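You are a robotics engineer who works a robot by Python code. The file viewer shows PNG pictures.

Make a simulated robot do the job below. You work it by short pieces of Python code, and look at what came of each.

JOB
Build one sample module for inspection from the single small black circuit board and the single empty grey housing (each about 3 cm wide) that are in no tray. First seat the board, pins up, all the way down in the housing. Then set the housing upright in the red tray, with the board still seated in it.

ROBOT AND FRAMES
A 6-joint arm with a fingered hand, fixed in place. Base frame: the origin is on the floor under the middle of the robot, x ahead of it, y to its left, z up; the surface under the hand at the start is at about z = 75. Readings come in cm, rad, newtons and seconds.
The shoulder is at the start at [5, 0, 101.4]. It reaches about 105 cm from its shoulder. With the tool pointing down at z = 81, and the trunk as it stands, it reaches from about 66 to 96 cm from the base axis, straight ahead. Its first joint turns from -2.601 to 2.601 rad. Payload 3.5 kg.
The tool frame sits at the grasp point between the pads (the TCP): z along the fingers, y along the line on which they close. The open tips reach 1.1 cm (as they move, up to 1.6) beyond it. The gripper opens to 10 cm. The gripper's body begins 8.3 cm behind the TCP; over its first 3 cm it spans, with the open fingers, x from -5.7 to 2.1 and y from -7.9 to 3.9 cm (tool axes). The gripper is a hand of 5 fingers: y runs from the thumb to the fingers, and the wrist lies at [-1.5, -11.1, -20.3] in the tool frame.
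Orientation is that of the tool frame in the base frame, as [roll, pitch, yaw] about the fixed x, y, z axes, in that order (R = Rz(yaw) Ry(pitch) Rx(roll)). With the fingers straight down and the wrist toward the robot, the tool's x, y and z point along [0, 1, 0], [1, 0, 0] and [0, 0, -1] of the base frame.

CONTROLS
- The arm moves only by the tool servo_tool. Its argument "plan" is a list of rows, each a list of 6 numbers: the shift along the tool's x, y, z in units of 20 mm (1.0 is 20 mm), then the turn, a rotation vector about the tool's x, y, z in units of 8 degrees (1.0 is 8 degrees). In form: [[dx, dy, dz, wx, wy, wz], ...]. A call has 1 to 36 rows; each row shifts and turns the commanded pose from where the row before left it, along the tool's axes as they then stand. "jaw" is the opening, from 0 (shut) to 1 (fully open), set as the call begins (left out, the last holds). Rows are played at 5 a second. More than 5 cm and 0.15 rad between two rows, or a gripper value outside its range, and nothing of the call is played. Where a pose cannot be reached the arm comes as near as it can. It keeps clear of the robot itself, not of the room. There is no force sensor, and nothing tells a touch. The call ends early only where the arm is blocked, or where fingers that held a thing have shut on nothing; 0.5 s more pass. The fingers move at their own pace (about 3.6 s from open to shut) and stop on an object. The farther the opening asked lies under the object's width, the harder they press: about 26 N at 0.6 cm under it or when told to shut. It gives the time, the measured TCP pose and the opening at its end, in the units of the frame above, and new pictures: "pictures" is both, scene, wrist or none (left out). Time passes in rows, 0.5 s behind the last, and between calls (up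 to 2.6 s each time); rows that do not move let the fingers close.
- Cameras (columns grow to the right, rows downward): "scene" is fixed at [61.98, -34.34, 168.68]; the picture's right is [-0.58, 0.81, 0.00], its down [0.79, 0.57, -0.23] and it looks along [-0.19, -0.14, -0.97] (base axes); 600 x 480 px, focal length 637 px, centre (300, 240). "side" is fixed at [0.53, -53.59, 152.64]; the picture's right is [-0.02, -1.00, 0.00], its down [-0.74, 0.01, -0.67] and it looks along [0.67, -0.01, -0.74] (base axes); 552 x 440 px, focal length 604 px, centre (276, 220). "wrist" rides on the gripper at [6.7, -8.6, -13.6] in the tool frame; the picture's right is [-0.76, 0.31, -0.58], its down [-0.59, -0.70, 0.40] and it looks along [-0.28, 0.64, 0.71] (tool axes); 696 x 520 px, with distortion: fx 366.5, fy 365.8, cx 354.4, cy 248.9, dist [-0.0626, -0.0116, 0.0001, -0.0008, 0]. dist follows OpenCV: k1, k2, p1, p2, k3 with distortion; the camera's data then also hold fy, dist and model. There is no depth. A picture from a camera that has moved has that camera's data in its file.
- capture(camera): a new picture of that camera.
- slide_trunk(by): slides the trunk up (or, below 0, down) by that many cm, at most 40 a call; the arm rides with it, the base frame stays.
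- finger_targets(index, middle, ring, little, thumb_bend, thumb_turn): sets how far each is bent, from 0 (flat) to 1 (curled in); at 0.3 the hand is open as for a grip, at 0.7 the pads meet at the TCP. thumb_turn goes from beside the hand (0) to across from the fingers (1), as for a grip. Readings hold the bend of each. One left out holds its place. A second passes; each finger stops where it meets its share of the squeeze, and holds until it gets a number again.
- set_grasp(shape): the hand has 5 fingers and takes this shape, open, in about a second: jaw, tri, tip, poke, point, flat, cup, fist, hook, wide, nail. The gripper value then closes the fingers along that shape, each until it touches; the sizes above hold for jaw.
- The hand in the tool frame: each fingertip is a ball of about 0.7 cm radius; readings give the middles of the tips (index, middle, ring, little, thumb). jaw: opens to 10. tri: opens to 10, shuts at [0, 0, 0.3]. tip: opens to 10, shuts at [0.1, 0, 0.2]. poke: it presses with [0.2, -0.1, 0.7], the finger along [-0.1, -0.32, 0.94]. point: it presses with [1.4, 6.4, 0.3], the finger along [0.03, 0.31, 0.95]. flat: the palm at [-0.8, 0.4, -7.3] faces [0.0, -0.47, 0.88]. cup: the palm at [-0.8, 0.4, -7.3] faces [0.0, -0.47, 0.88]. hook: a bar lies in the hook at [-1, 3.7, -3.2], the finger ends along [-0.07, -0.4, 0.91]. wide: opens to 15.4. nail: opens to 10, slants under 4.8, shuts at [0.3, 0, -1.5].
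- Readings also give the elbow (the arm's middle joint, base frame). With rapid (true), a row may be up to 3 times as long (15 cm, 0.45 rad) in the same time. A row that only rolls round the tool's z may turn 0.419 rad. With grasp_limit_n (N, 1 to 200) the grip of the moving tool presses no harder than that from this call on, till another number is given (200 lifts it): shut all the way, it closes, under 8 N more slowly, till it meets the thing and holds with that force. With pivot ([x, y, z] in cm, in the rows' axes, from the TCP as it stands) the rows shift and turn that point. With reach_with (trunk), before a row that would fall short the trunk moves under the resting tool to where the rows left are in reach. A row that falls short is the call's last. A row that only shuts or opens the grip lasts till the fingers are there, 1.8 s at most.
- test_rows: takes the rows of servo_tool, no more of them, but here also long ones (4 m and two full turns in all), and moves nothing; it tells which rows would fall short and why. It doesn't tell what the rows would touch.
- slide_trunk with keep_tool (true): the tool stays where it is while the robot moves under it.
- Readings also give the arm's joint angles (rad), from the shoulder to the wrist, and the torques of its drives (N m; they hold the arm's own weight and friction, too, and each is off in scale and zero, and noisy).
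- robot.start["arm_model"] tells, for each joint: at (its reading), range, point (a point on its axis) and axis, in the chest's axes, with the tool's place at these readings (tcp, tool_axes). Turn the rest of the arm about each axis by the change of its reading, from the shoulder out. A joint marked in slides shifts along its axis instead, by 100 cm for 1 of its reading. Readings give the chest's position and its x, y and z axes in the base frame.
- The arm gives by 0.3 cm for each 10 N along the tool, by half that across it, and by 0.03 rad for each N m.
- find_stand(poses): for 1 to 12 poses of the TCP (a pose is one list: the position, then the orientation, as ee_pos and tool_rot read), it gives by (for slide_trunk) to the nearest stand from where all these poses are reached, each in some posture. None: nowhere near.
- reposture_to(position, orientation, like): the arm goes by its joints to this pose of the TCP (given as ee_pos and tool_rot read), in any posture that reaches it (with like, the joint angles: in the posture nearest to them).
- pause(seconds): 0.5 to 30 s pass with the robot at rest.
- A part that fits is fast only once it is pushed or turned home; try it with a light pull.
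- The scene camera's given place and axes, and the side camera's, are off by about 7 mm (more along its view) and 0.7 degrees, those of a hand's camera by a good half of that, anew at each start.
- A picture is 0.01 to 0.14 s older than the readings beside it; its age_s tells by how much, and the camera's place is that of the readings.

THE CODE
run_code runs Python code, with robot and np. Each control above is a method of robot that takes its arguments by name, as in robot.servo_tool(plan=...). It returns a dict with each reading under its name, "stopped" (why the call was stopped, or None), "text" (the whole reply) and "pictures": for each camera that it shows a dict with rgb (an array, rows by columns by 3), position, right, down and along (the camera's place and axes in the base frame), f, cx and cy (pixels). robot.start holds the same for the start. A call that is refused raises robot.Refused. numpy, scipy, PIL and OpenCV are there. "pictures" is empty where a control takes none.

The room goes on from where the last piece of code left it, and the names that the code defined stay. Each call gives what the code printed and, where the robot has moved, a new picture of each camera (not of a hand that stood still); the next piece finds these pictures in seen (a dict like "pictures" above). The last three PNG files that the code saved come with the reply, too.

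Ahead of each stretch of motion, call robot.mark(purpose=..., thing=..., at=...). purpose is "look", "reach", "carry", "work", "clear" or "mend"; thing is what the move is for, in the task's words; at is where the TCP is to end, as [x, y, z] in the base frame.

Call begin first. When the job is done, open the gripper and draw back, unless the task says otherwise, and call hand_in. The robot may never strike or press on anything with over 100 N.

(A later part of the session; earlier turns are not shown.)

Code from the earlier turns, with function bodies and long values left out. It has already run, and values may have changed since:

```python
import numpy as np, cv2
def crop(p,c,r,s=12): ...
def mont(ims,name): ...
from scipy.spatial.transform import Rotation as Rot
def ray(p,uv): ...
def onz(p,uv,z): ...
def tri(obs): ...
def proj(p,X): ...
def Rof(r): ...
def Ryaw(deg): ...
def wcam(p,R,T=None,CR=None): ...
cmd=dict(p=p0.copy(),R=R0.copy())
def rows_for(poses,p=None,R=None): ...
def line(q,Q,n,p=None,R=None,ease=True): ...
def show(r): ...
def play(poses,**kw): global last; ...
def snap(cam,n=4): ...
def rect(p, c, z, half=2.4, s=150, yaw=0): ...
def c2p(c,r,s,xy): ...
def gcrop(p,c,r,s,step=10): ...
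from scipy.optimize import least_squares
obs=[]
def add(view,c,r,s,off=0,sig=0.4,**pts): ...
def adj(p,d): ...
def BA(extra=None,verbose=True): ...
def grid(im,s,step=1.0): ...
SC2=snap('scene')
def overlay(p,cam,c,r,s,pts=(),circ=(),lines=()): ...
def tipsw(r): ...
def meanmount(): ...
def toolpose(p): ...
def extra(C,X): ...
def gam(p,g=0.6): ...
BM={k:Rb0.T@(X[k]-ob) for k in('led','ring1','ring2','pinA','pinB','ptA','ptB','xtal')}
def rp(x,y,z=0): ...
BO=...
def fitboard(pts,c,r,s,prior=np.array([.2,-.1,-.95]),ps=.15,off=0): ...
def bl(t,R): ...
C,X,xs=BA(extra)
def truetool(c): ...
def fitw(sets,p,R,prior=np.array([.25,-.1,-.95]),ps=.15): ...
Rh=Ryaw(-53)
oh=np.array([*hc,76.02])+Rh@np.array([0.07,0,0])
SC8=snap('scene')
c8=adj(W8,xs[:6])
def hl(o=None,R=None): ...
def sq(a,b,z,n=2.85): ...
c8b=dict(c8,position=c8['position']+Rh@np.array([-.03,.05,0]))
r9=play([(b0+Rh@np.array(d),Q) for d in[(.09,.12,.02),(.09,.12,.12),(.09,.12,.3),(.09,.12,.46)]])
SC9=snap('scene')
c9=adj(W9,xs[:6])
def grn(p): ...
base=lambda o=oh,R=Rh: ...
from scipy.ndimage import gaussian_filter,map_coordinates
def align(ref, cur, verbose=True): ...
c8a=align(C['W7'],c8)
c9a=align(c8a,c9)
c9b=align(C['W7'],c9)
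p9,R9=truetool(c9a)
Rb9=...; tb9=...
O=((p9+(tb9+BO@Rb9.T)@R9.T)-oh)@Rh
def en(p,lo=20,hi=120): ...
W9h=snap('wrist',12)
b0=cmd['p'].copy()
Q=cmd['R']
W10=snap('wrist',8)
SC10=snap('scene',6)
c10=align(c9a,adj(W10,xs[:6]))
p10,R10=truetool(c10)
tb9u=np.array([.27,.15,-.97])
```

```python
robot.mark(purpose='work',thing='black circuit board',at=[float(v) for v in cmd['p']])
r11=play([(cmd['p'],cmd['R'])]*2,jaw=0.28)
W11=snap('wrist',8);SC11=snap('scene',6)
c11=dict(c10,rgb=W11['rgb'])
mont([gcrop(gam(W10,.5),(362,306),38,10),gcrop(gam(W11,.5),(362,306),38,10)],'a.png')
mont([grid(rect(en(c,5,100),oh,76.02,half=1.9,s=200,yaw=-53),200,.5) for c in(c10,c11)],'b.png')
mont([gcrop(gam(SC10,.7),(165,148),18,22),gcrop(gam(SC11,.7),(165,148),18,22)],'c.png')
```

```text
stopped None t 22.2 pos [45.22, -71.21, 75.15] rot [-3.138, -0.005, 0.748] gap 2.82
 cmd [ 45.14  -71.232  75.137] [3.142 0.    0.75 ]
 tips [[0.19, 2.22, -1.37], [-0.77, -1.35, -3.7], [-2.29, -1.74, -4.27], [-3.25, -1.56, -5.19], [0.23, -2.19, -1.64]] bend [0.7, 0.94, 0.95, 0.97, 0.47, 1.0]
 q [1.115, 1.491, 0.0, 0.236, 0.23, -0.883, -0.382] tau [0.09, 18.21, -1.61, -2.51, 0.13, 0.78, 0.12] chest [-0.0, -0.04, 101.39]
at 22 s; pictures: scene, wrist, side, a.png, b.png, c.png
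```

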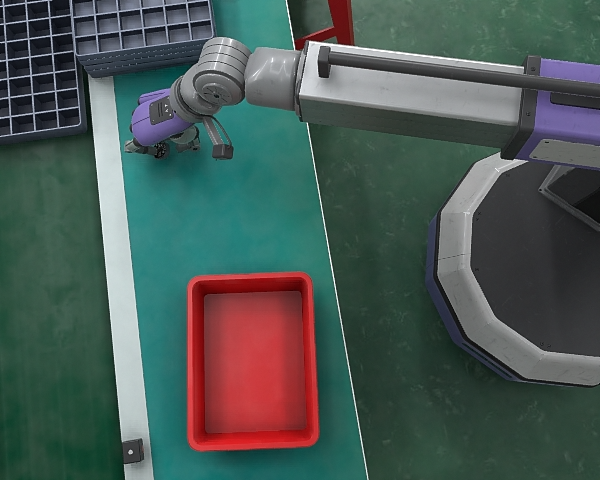

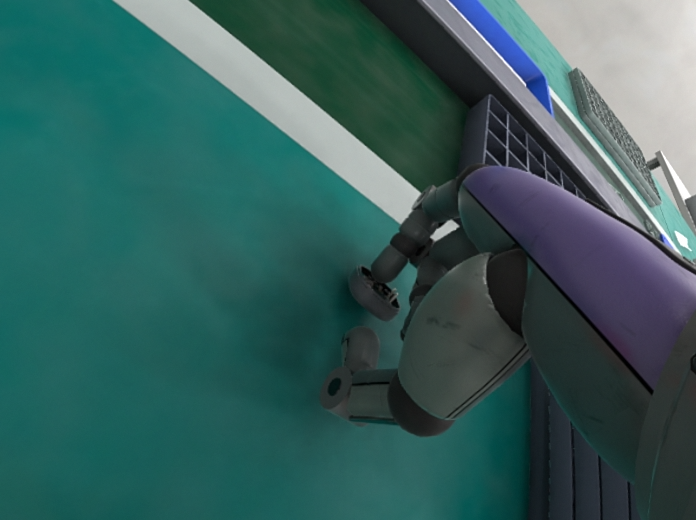

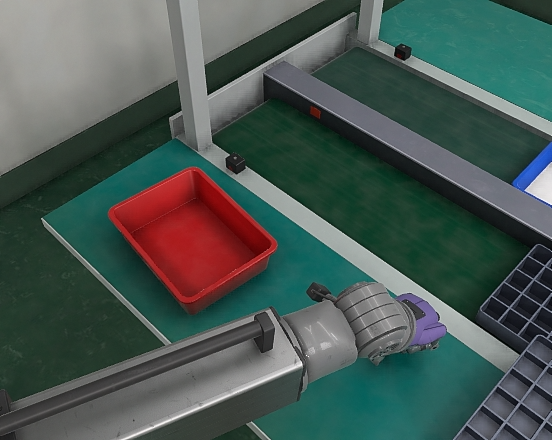

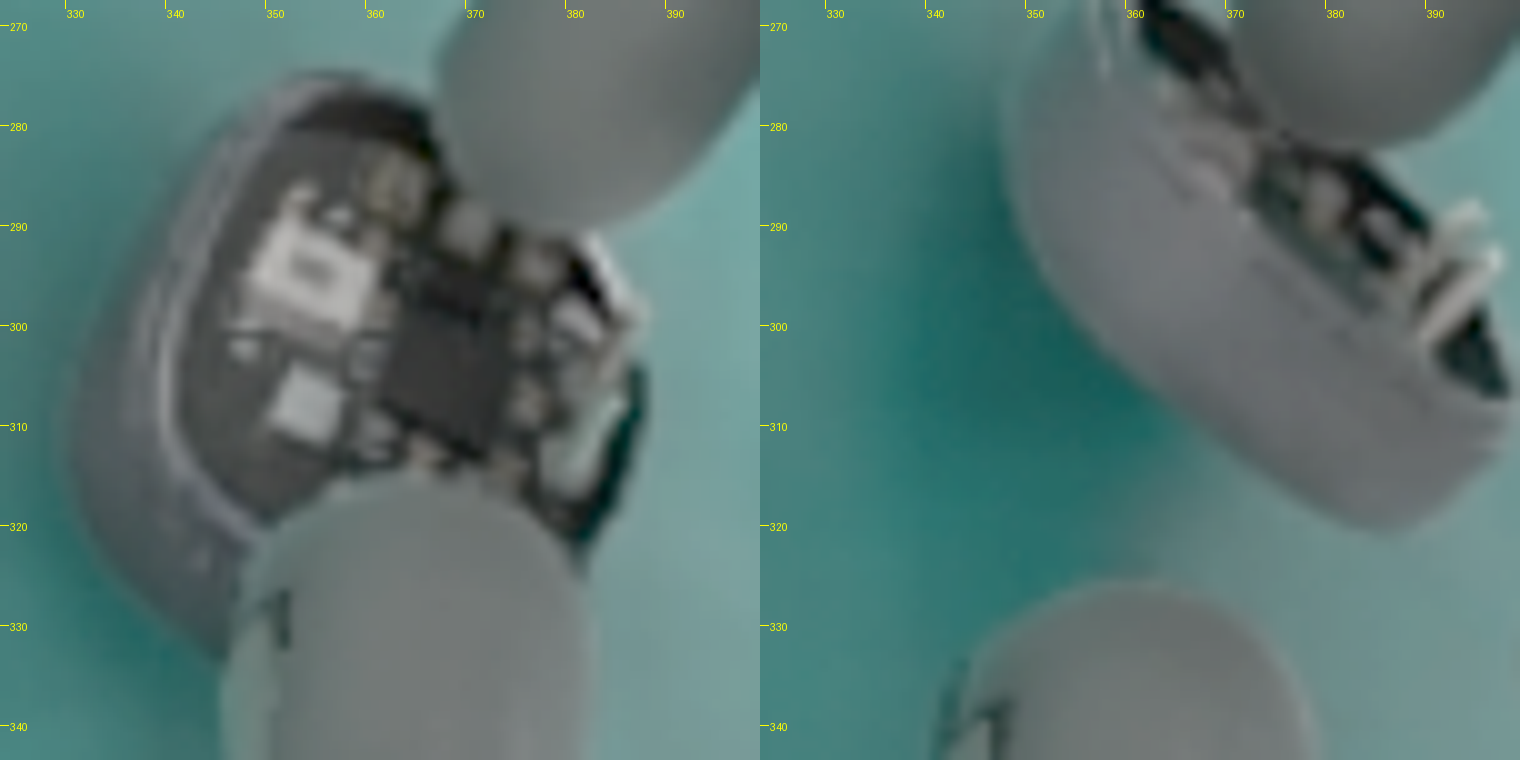

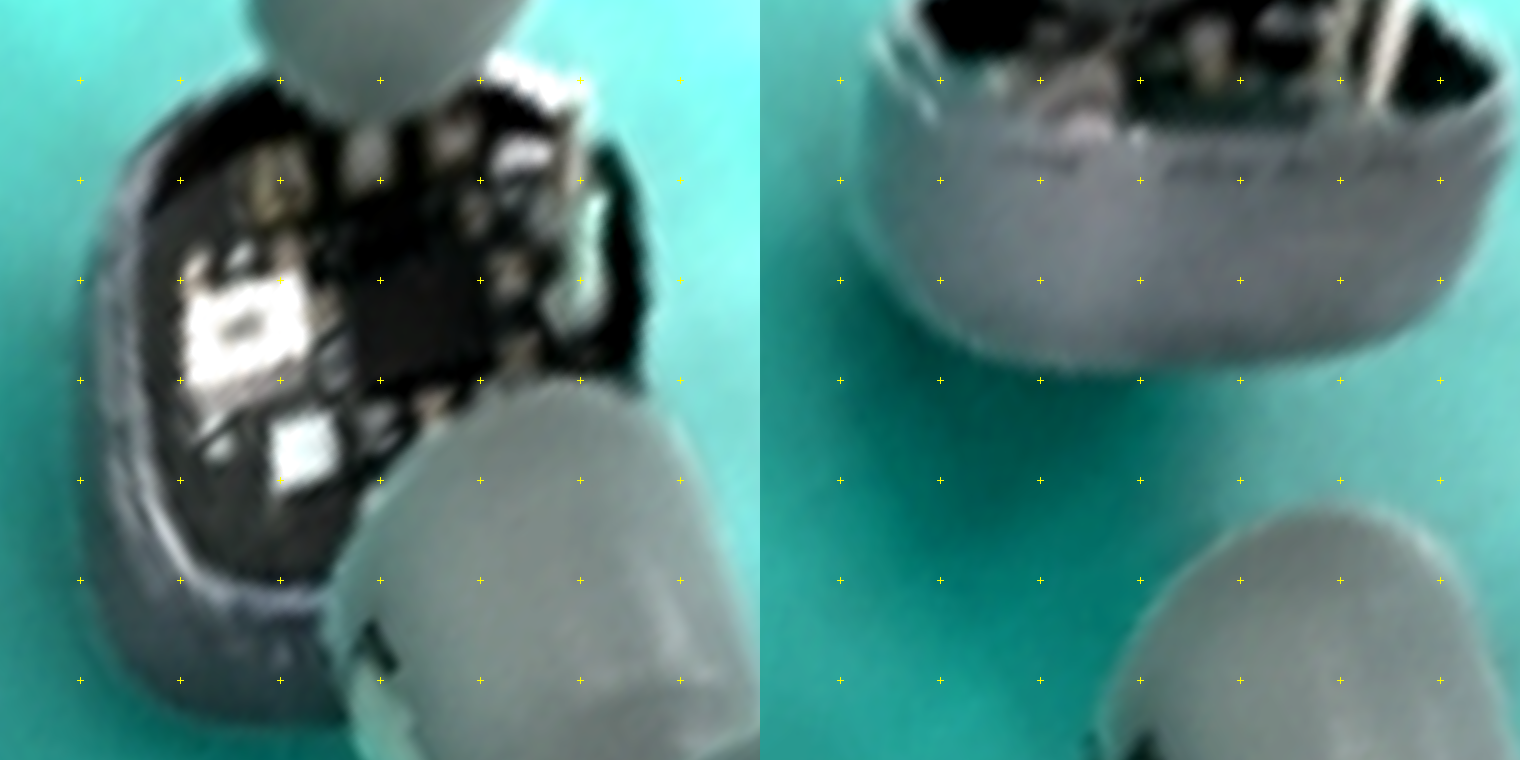

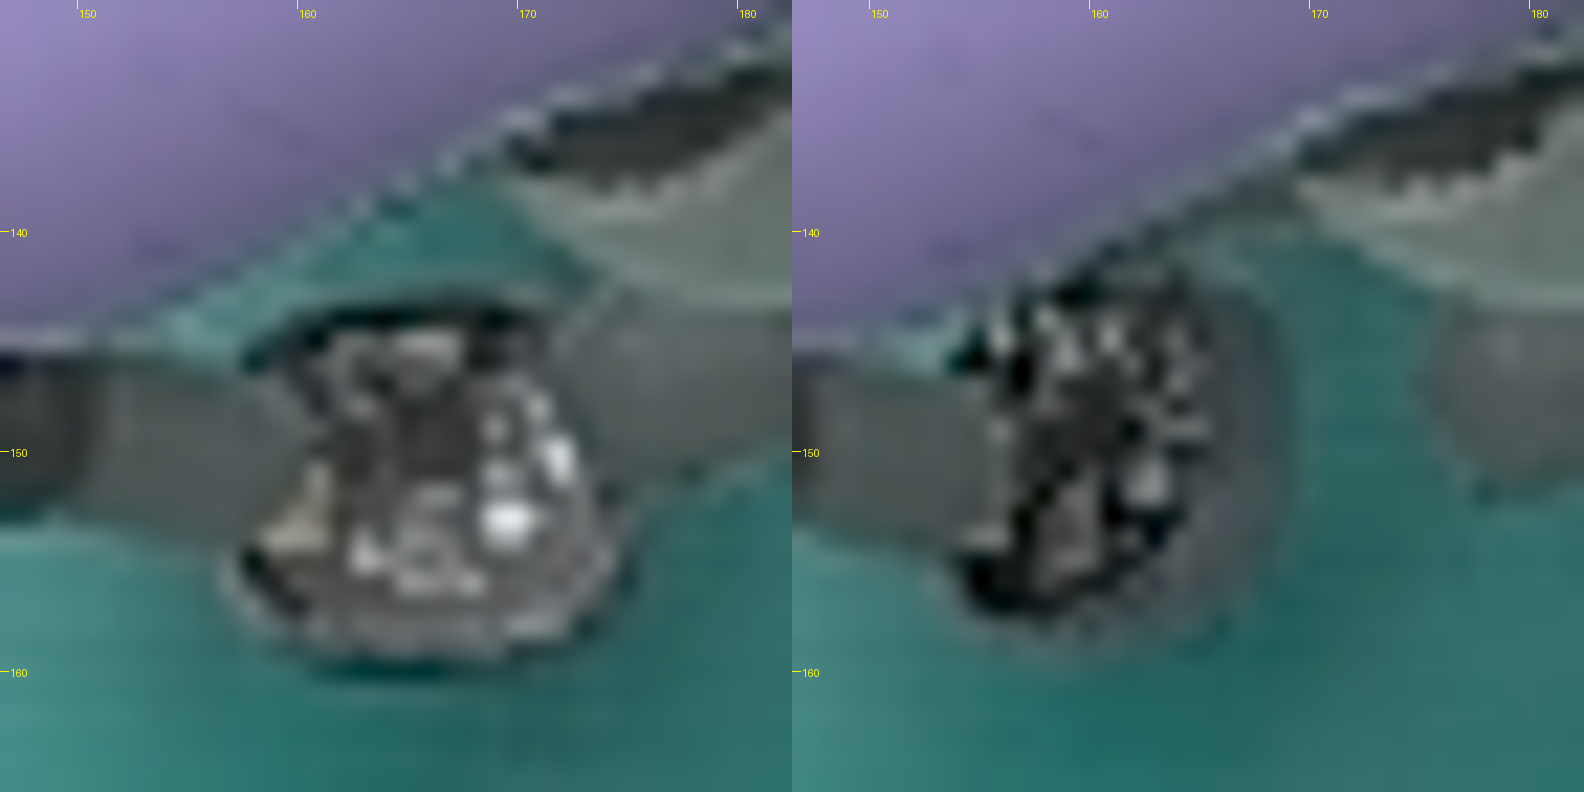

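```python
b0=cmd['p'].copy();Q=cmd['R']
ds=[(-.08,.01),(-.17,.03),(-.26,.06),(-.35,.1),(-.44,.15),(-.52,.22),(-.58,.31),(-.6,.45),(-.6,.7),(-.6,1.05)]
path=[(b0+Q@np.array([0,y,-z]),Q) for y,z in ds]
robot.mark(purpose='mend',thing='grey housing',at=[float(v) for v in path[-1][0]])
r12=play(path)
W12=snap('wrist',8);SC12=snap('scene',6)
c12=adj(W12,xs[:6]);p12,R12=truetool(c12);print(Rh.T@(p12-oh))
mont([gcrop(gam(W12,.5),(362,302),38,10),grid(rect(gam(c12,.5),oh,76.02,half=1.9,s=200,yaw=-53),200,.5)],'a.png')
mont([gcrop(gam(SC2,.7),(165,148),18,22),gcrop(gam(SC12,.7),(165,148),18,22)],'c.png')
```

```text
stopped None t 24.5 pos [44.61, -70.81, 76.49] rot [-3.138, -0.003, 0.748] gap 2.82
 cmd [ 44.731 -70.794  76.187] [3.142 0.    0.75 ]
 tips [[0.19, 2.22, -1.37], [-0.74, -1.2, -3.24], [-2.31, -1.76, -4.13], [-3.28, -1.59, -4.95], [0.23, -2.19, -1.64]] bend [0.7, 0.91, 0.94, 0.96, 0.47, 1.0]
 q [1.119, 1.506, 0.0, 0.23, 0.23, -0.899, -0.384] tau [0.18, 18.27, -1.7, -1.77, 0.1, 0.7, 0.17] chest [-0.0, -0.04, 101.39]
[-0.428 -0.663 -0.193]
at 25 s; pictures: scene, wrist, side, a.png, c.png
```

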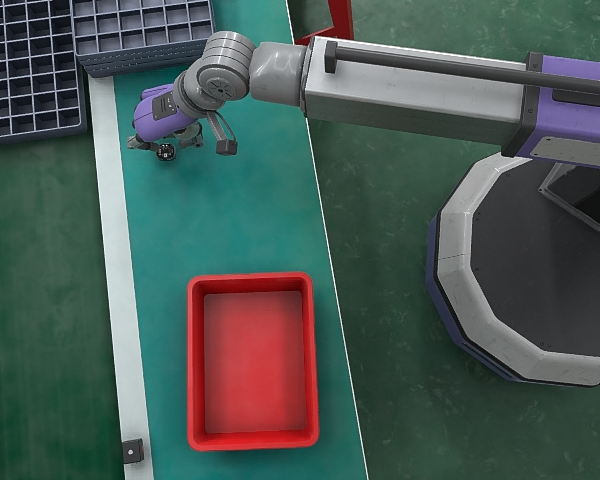

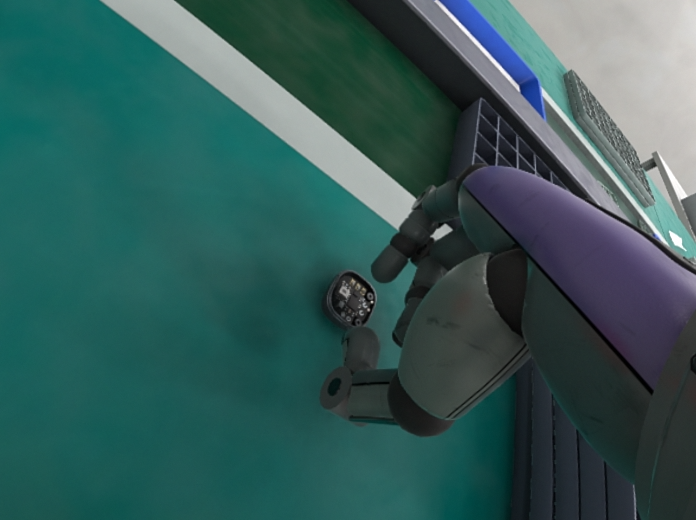

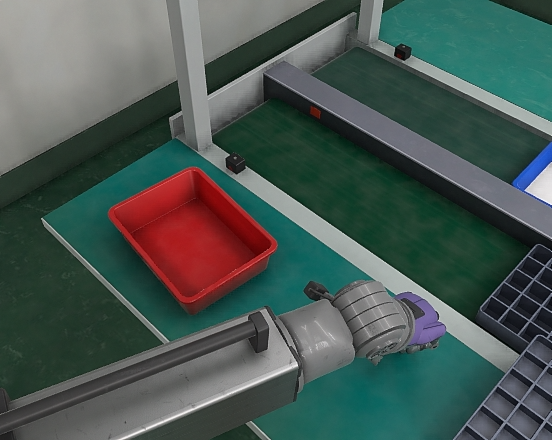

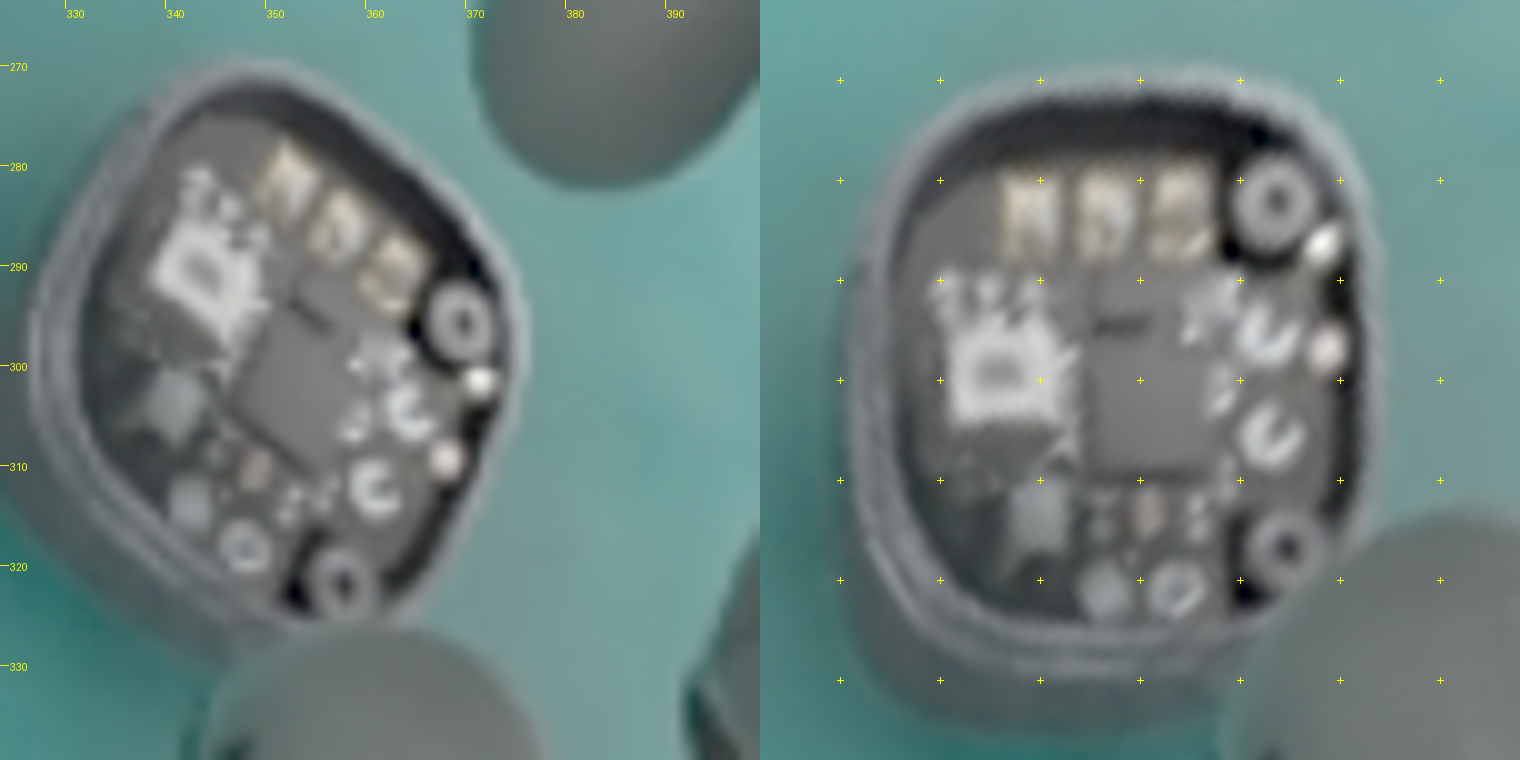

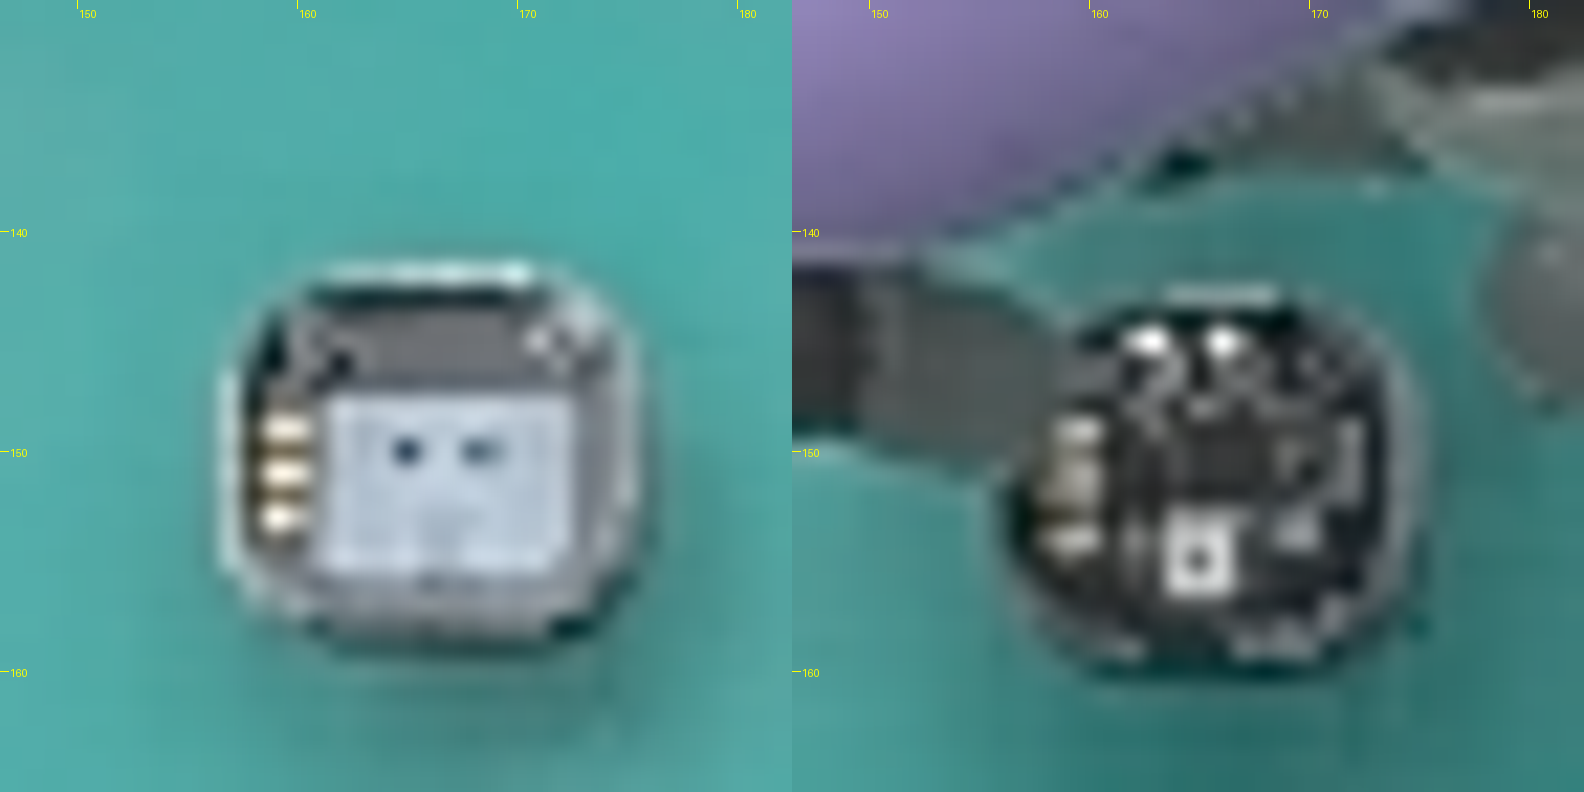

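```python
def blob(p,uv,rad=2.0,sign=1):
    g=p['rgb'].astype(float).mean(2)*sign;u=np.array(uv,float)
    for i in range(12):
        x0,y0=u.round().astype(int);xx,yy=np.meshgrid(np.arange(x0-4,x0+5),np.arange(y0-4,y0+5));a=g[yy,xx]
        wgt=np.exp(-((xx-u[0])**2+(yy-u[1])**2)/(2*(rad/1.6)**2));a=np.clip(a-(a*wgt).sum()/wgt.sum(),0,None)*wgt
        u=np.array([(a*xx).sum(),(a*yy).sum()])/a.sum()
    return u
# housing model from the empty views
HM={k:Rh.T@(X[k]-oh) for k in('hA','hB','c2')};print(HM)
for v in('W1','W7'):
    print(v,[Rh.T@(onz(C[v],o[2],75.98)-oh) for o in obs if o[0]==v and o[1][:4]=='post'])
uB0=c2p((165,148),18,22,(563,347));uB1=c2p((165,148),18,22,(1322-792,365))
print('postB empty',Rh.T@(tri([(C['W7'],[o[2] for o in obs if o[0]=='W7' and o[1]=='postB'][0]),(C['SC'],uB0)])[0]-oh))
w12=dict(led=(205,276),xtal=(172,402),ring1=(189,503),ring2=(244,548),pinA=(413,412),pinB=(377,488),ptA=(479,380),ptB=(446,459),postA=(462,321),postB=(342,584))
s12=dict(led=(1199,556),xtal=(1297,530),ptA=(1150,341),ptB=(1223,342),postB=(1322,365))
for k in s12:
    Xw,e=tri([(c12,c2p((362,302),38,10,w12[k])),(C['SC'],c2p((165,148),18,22,(s12[k][0]-792,s12[k][1])))]);print(k,Rh.T@(Xw-oh),Rh.T@(Xw-oh)-BM.get(k,0),np.round(e,3))
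mont([grid(rect(grn(dict(C['SC'],rgb=s_['rgb'])),oh,76.02,half=1.9,s=200,yaw=-53),200,.5) for s_ in(SC2,SC12)],'b.png')
mont([grid(rect(gam(dict(C['SC'],rgb=s_['rgb'])),oh,76.02,half=1.9,s=200,yaw=-53),200,.5) for s_ in(SC2,SC12)],'c.png')
```

```text
{'hA': array([-0.168,  0.312,  0.549]), 'hB': array([-0.168, -0.211,  0.544]), 'c2': array([-0.052,  1.179,  0.536])}
W1 [array([-0.866,  0.881,  0.04 ]), array([-0.843, -0.885,  0.04 ])]
W7 [array([-0.853,  0.871,  0.04 ]), array([-0.851, -0.89 ,  0.04 ])]
postB empty [-0.847 -0.829  0.158]
led [0.613 0.292 0.384] [-0.037  0.294  0.616] [0.057 0.057]
xtal [ 0.407 -0.381  0.455] [-0.011  0.269  0.531] [0.053 0.053]
ptA [-0.797  0.567 -0.127] [-0.01   0.286  0.543] [0.049 0.049]
ptB [-0.809  0.055 -0.112] [-0.008  0.298  0.559] [0.07 0.07]
postB [-0.866 -0.525  0.49 ] [-0.866 -0.525  0.49 ] [0.073 0.073]
at 25 s; pictures: b.png, c.png
```

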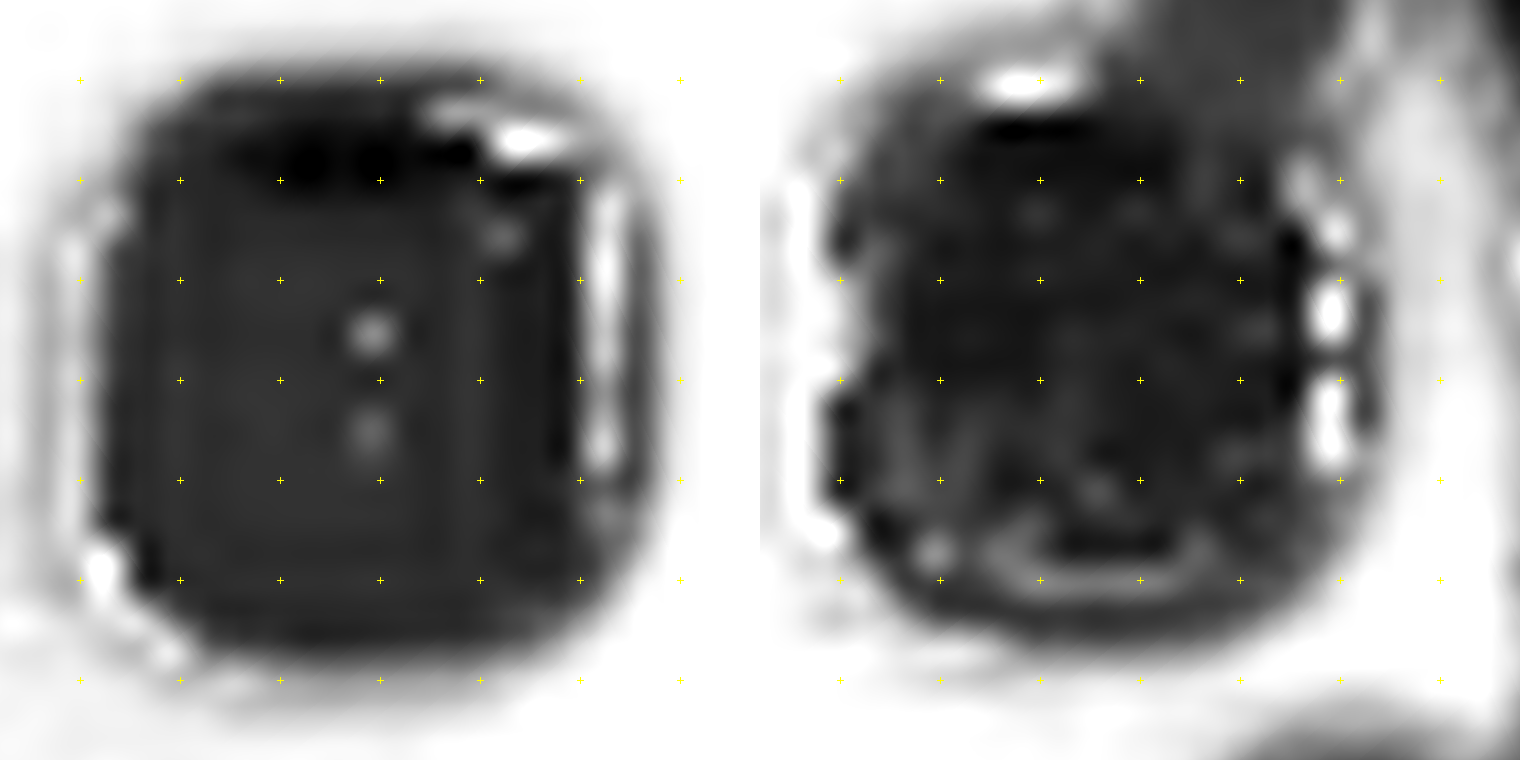

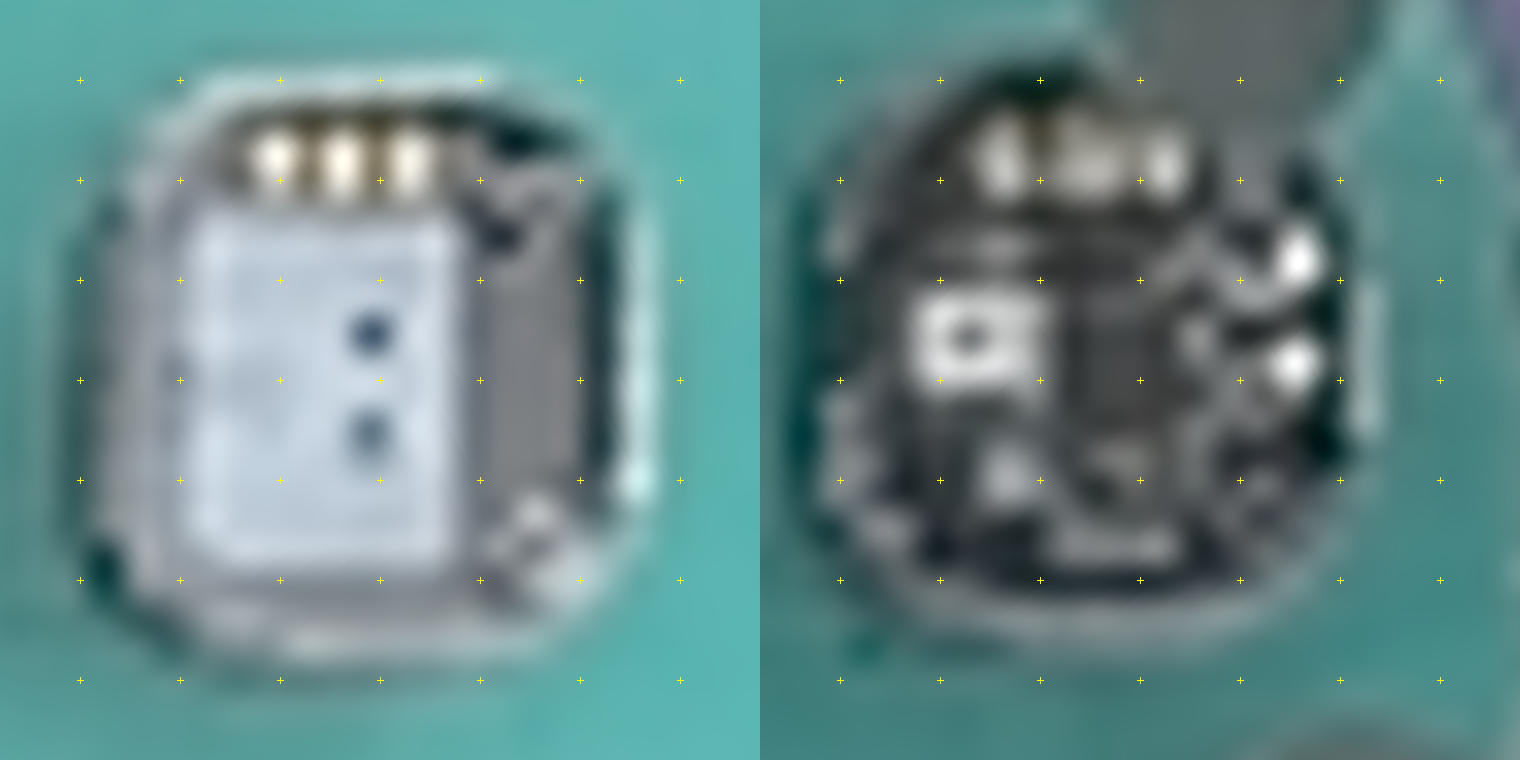

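```python
oh2=oh+Rh@np.array([.16,.135,0]);Rh2=Ryaw(-51.2)
b0=cmd['p'].copy();Q=cmd['R']
ds=[(.04,-.25,.02),(.13,-.75,.12),(.21,-1.2,.35),(.24,-1.35,.68),(.24,-1.35,.92)]
path=[(b0+Rh@np.array(d),Q) for d in ds]
robot.mark(purpose='work',thing='black circuit board',at=[float(path[-1][0][0]),float(path[-1][0][1]),74.7])
r13=play(path)
W13=snap('wrist',8);SC13=snap('scene',6)
c13=adj(W13,xs[:6]);p13,R13=truetool(c13);t13=p13+np.array(r13['fingertips'])@R13.T;print((t13[[0,4]]-oh2)@Rh2)
mont([gcrop(gam(W13,.5),(368,278),38,10),overlay(gam(W13,.5),c13,(368,278),38,10,lines=hl(oh2,Rh2),circ=[(t13[0],.63)])],'a.png')
mont([grid(rect(gam(dict(C['SC'],rgb=s_['rgb'])),oh2,z,half=1.9,s=200,yaw=-51.2),200,.5) for s_,z in((SC13,76.02),(SC13,76.65))],'c.png')
```

```text
stopped None t 25.8 pos [43.92, -69.63, 75.42] rot [-3.138, -0.005, 0.748] gap 2.82
 cmd [ 44.111 -69.571  75.267] [3.142 0.    0.75 ]
 tips [[0.19, 2.22, -1.37], [-0.74, -1.2, -3.24], [-2.31, -1.76, -4.13], [-3.28, -1.59, -4.95], [0.23, -2.19, -1.64]] bend [0.7, 0.91, 0.94, 0.96, 0.47, 1.0]
 q [1.119, 1.491, 0.0, 0.216, 0.234, -0.883, -0.387] tau [0.11, 17.68, -1.62, -2.22, 0.22, 0.83, 0.09] chest [-0.0, -0.04, 101.39]
[[ 0.26  -0.021 -0.541]
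 [-0.015 -4.422 -0.823]]
at 26 s; pictures: scene, wrist, side, a.png, c.png
```

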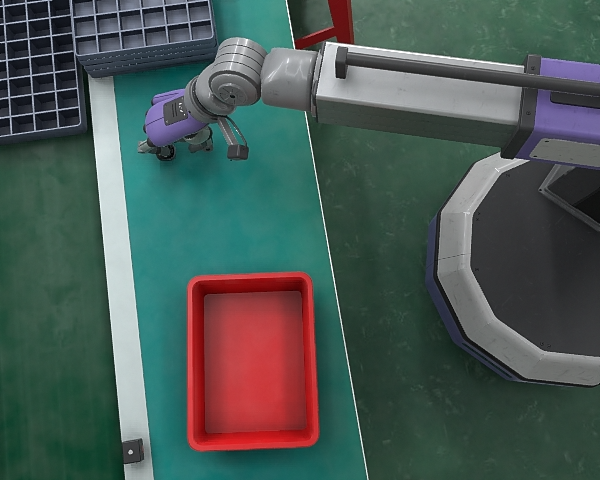

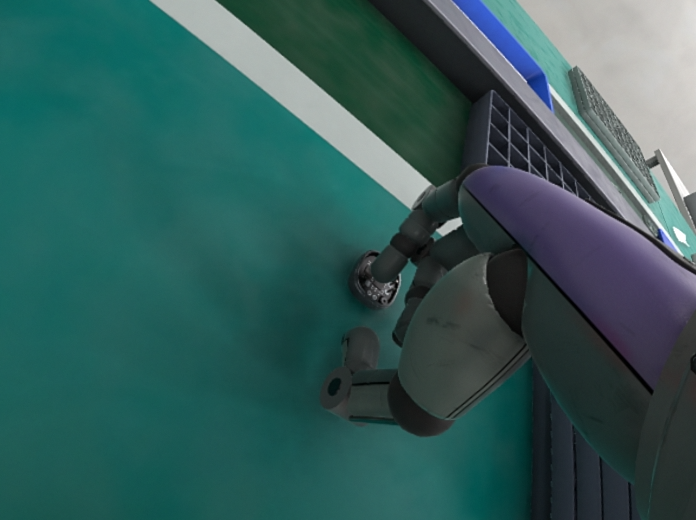

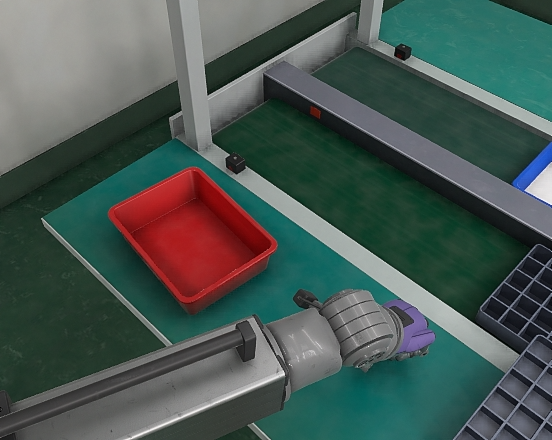

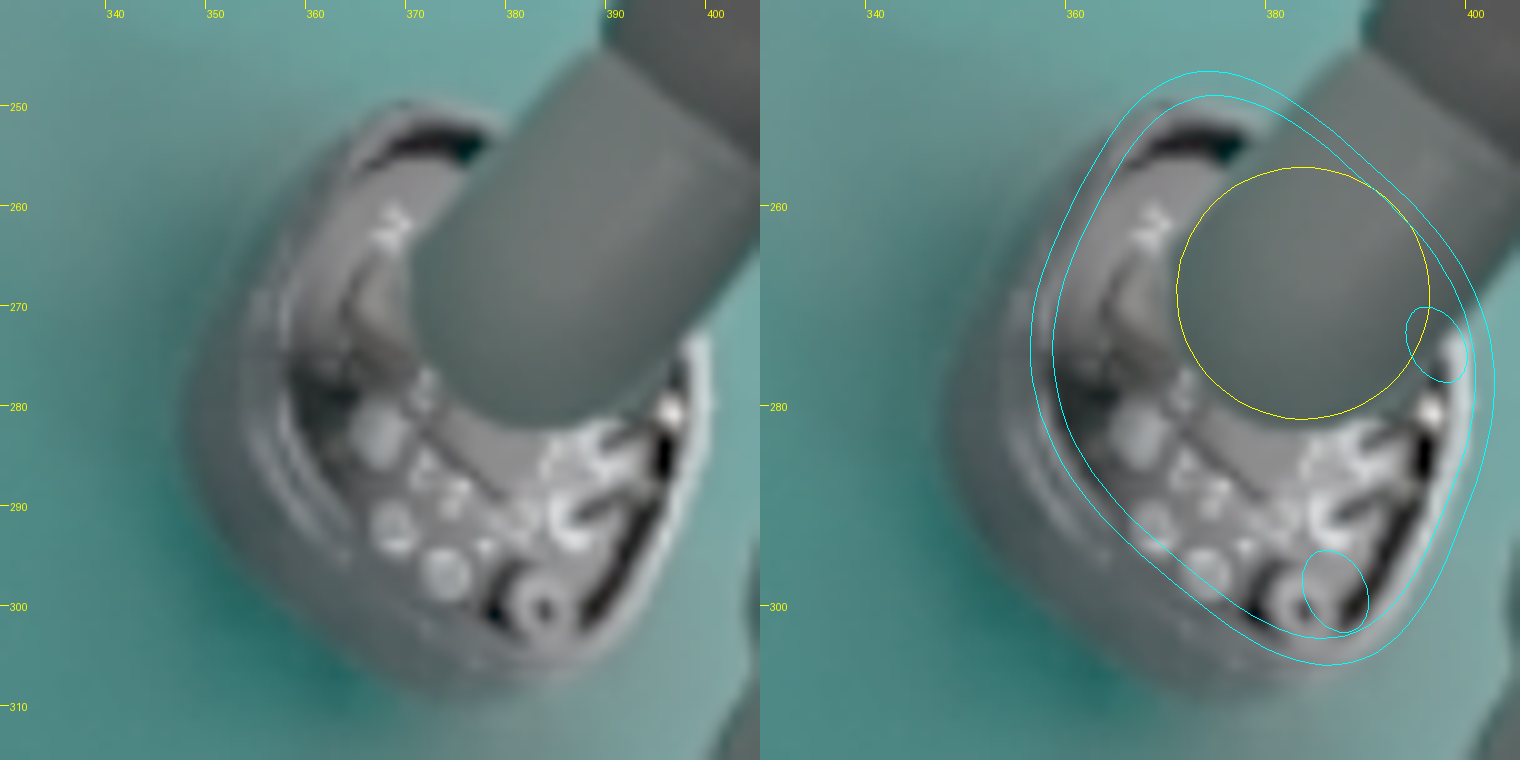

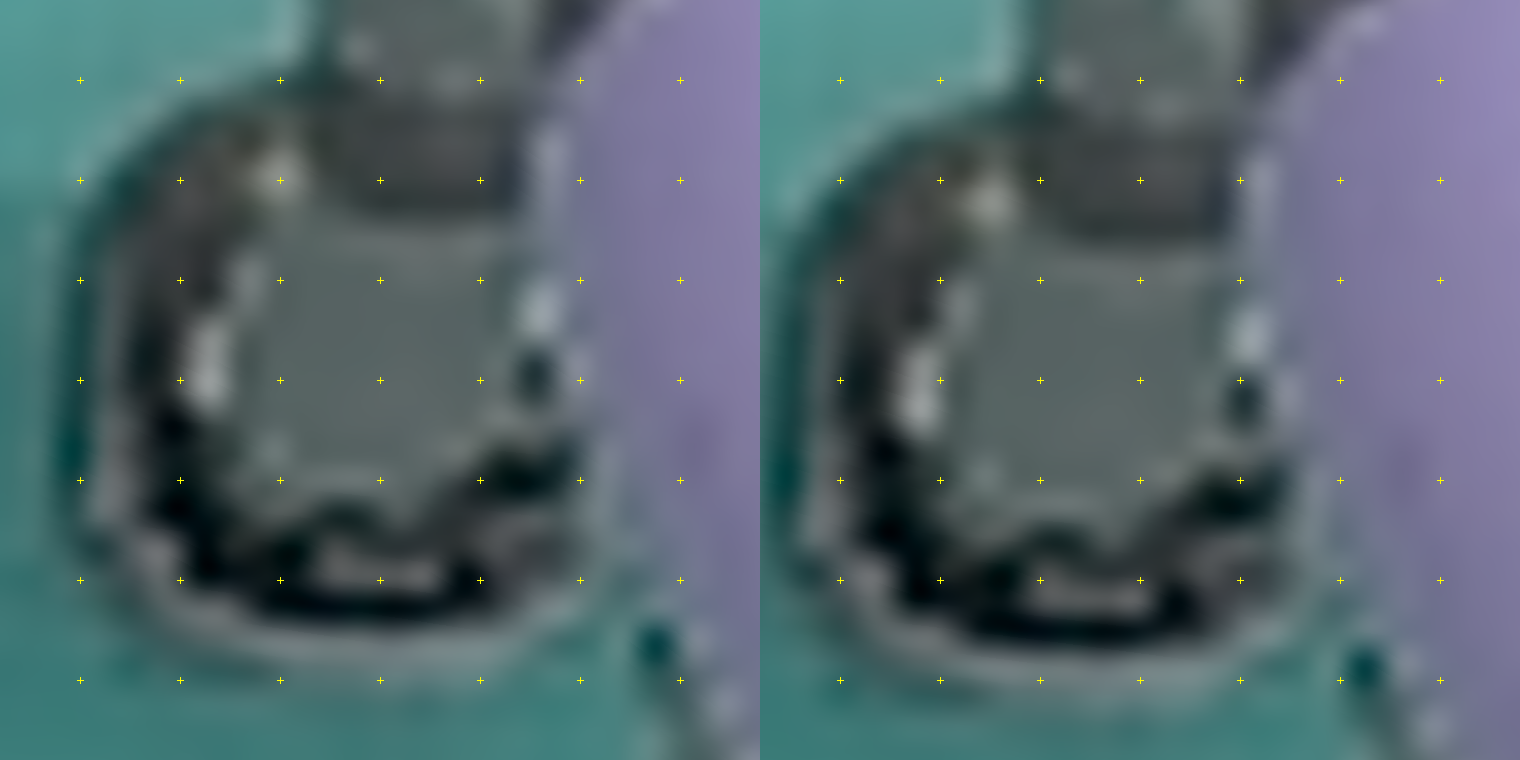

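```python
b0=cmd['p'].copy();Q=cmd['R']
r14=play([(b0+Rh2@np.array(d),Q) for d in[(-.08,.02,.12),(-.1,.03,.3),(-.1,.03,.48),(-.1,.03,.6)]])
W14=snap('wrist',8);SC14=snap('scene',6)
c14=adj(W14,xs[:6]);p14,R14=truetool(c14);t14=p14+np.array(r14['fingertips'])@R14.T;print((t14[[0,4]]-oh2)@Rh2)
mont([gcrop(gam(W13,.5),(376,278),38,10),gcrop(gam(W14,.5),(376,278),38,10)],'a.png')
mont([grid(rect(gam(c,.5),oh2,76.02,half=1.9,s=200,yaw=-51.2),200,.5) for c in(c13,c14)],'b.png')
```

```text
stopped None t 26.8 pos [43.89, -69.55, 75.0] rot [-3.141, -0.006, 0.747] gap 2.86
 cmd [ 44.051 -69.657  74.667] [3.142 0.    0.75 ]
 tips [[0.24, 2.07, -1.46], [-0.74, -1.2, -3.24], [-2.31, -1.76, -4.13], [-3.28, -1.59, -4.95], [0.23, -2.19, -1.64]] bend [0.71, 0.91, 0.94, 0.96, 0.47, 1.0]
 q [1.121, 1.485, 0.0, 0.216, 0.237, -0.873, -0.391] tau [0.52, 11.62, -1.55, -2.76, -0.29, -0.18, 0.02] chest [-0.03, 0.0, 101.4]
[[ 0.272  0.019 -0.436]
 [-0.038 -4.231 -0.6  ]]
at 28 s; pictures: scene, wrist, side, a.png, b.png
```

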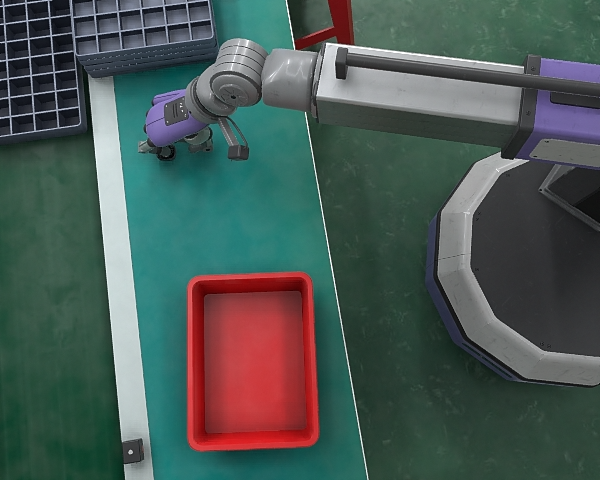

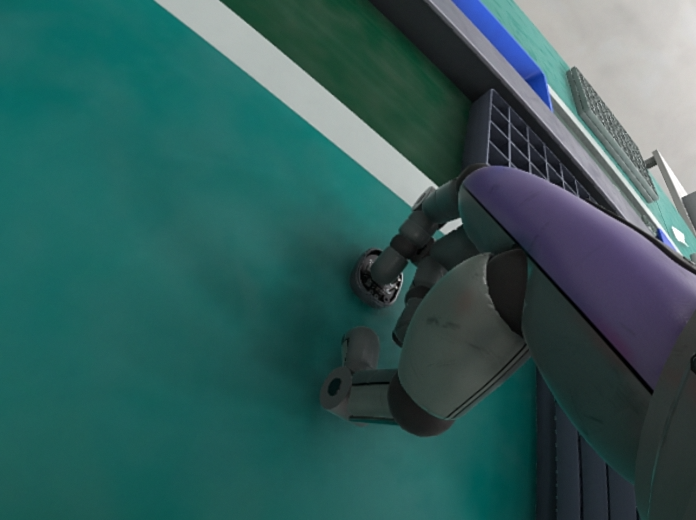

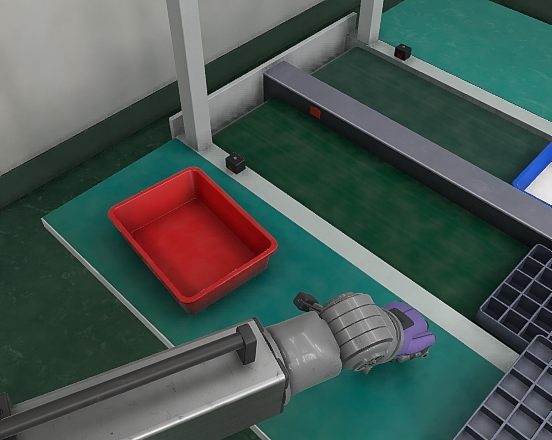

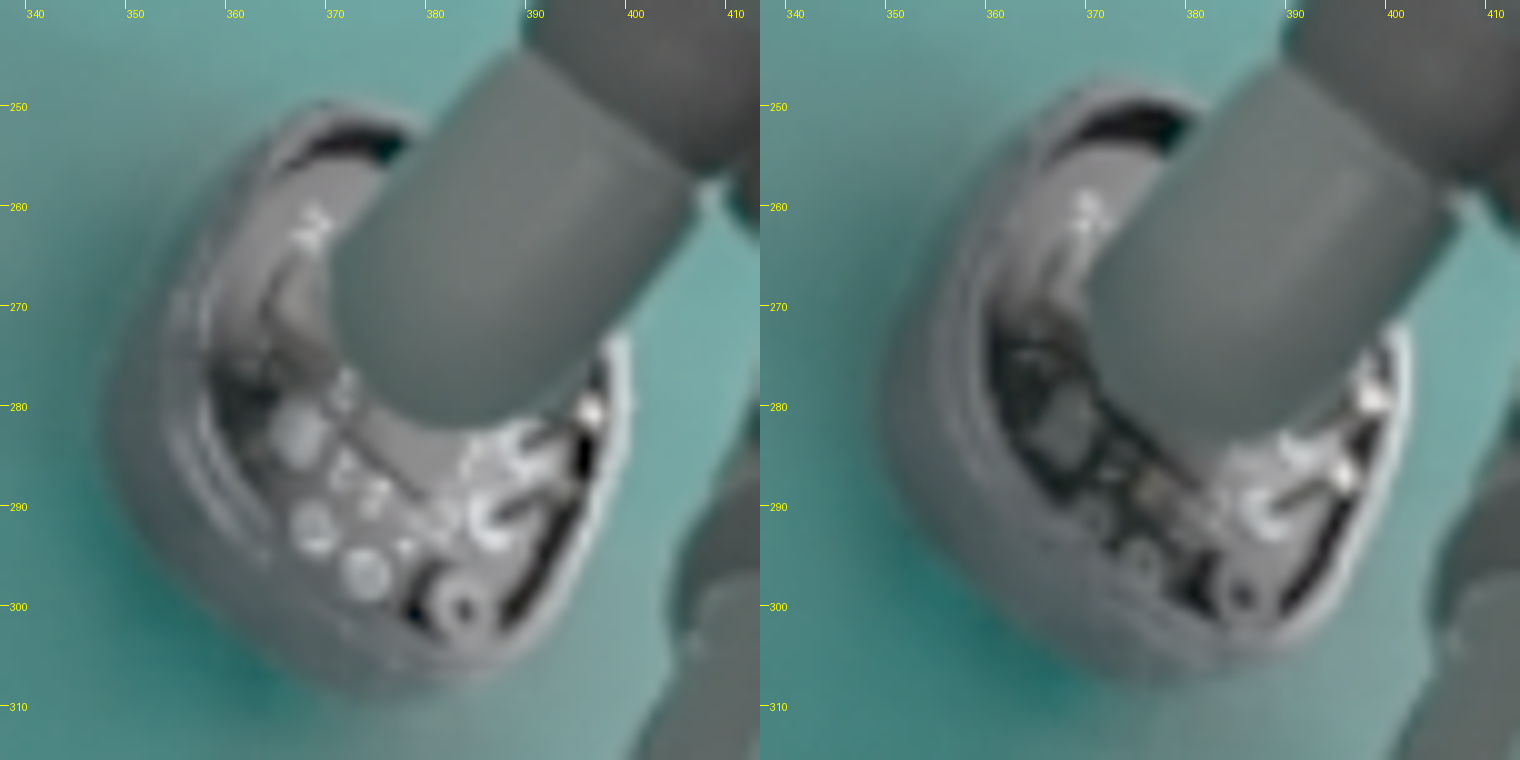

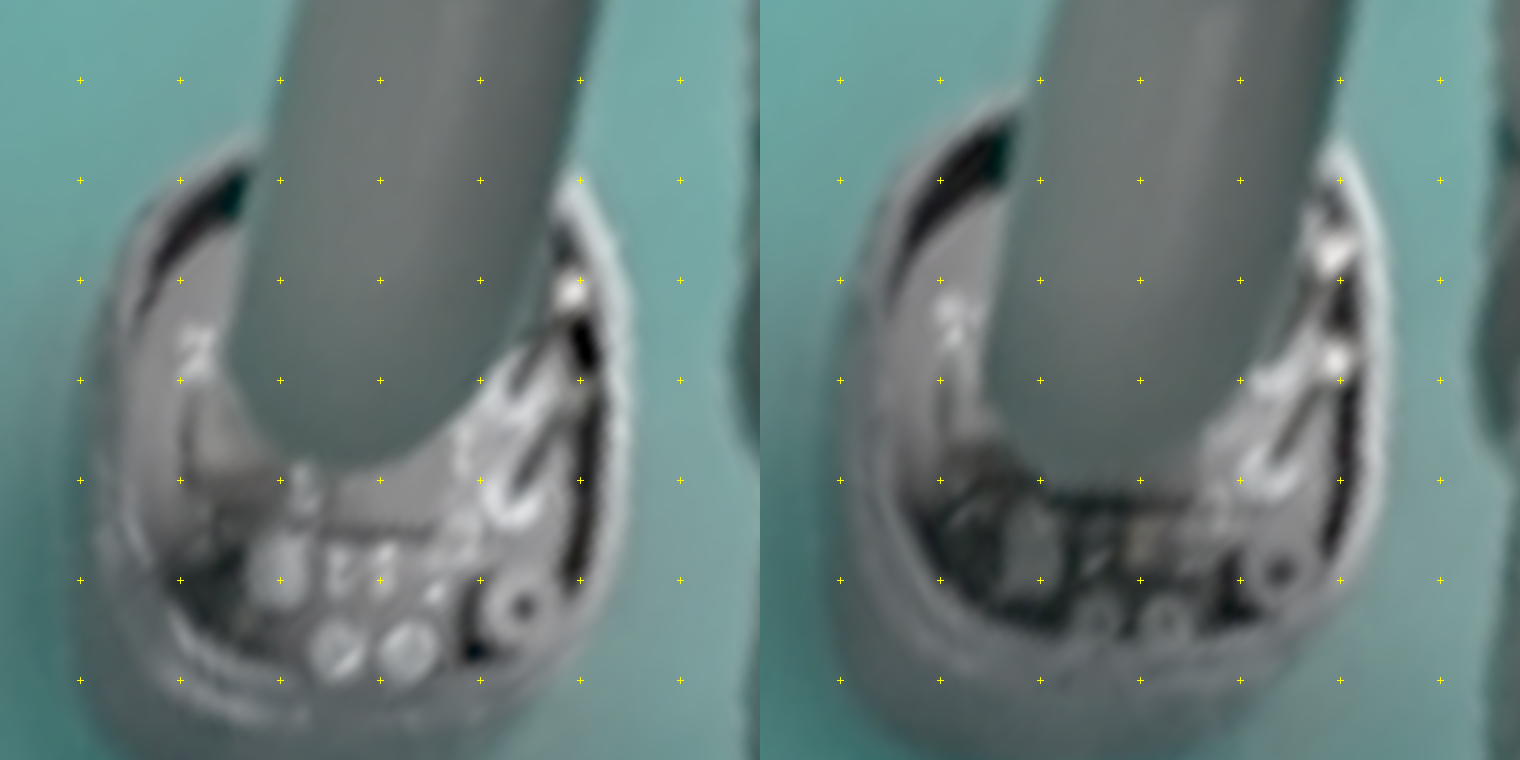

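```python
b0=cmd['p'].copy();Q=cmd['R']
r15=play([(b0+Rh2@np.array(d),Q) for d in[(0,.03,.18),(0,.06,.36)]])
W15=snap('wrist',8);SC15=snap('scene',6)
c15=adj(W15,xs[:6]);p15,R15=truetool(c15);t15=p15+np.array(r15['fingertips'])@R15.T;print((t15[[0,4]]-oh2)@Rh2)
mont([gcrop(gam(W14,.5),(376,278),38,10),gcrop(gam(W15,.5),(376,278),38,10)],'a.png')
```

```text
stopped None t 29.1 pos [43.88, -69.63, 74.98] rot [3.134, -0.006, 0.748] gap 2.8
 cmd [ 44.089 -69.704  74.307] [3.142 0.    0.75 ]
 tips [[0.28, 2.05, -1.54], [-0.74, -1.2, -3.24], [-2.31, -1.76, -4.13], [-3.28, -1.59, -4.95], [0.23, -2.19, -1.64]] bend [0.71, 0.91, 0.94, 0.96, 0.47, 1.0]
 q [1.121, 1.482, 0.0, 0.216, 0.241, -0.866, -0.393] tau [-1.2, 7.42, -1.59, -2.11, -0.43, -0.73, 0.04] chest [0.06, -0.04, 101.3]
[[ 0.293  0.059 -0.584]
 [-0.055 -4.168 -0.648]]
at 29 s; pictures: scene, wrist, side, a.png
```

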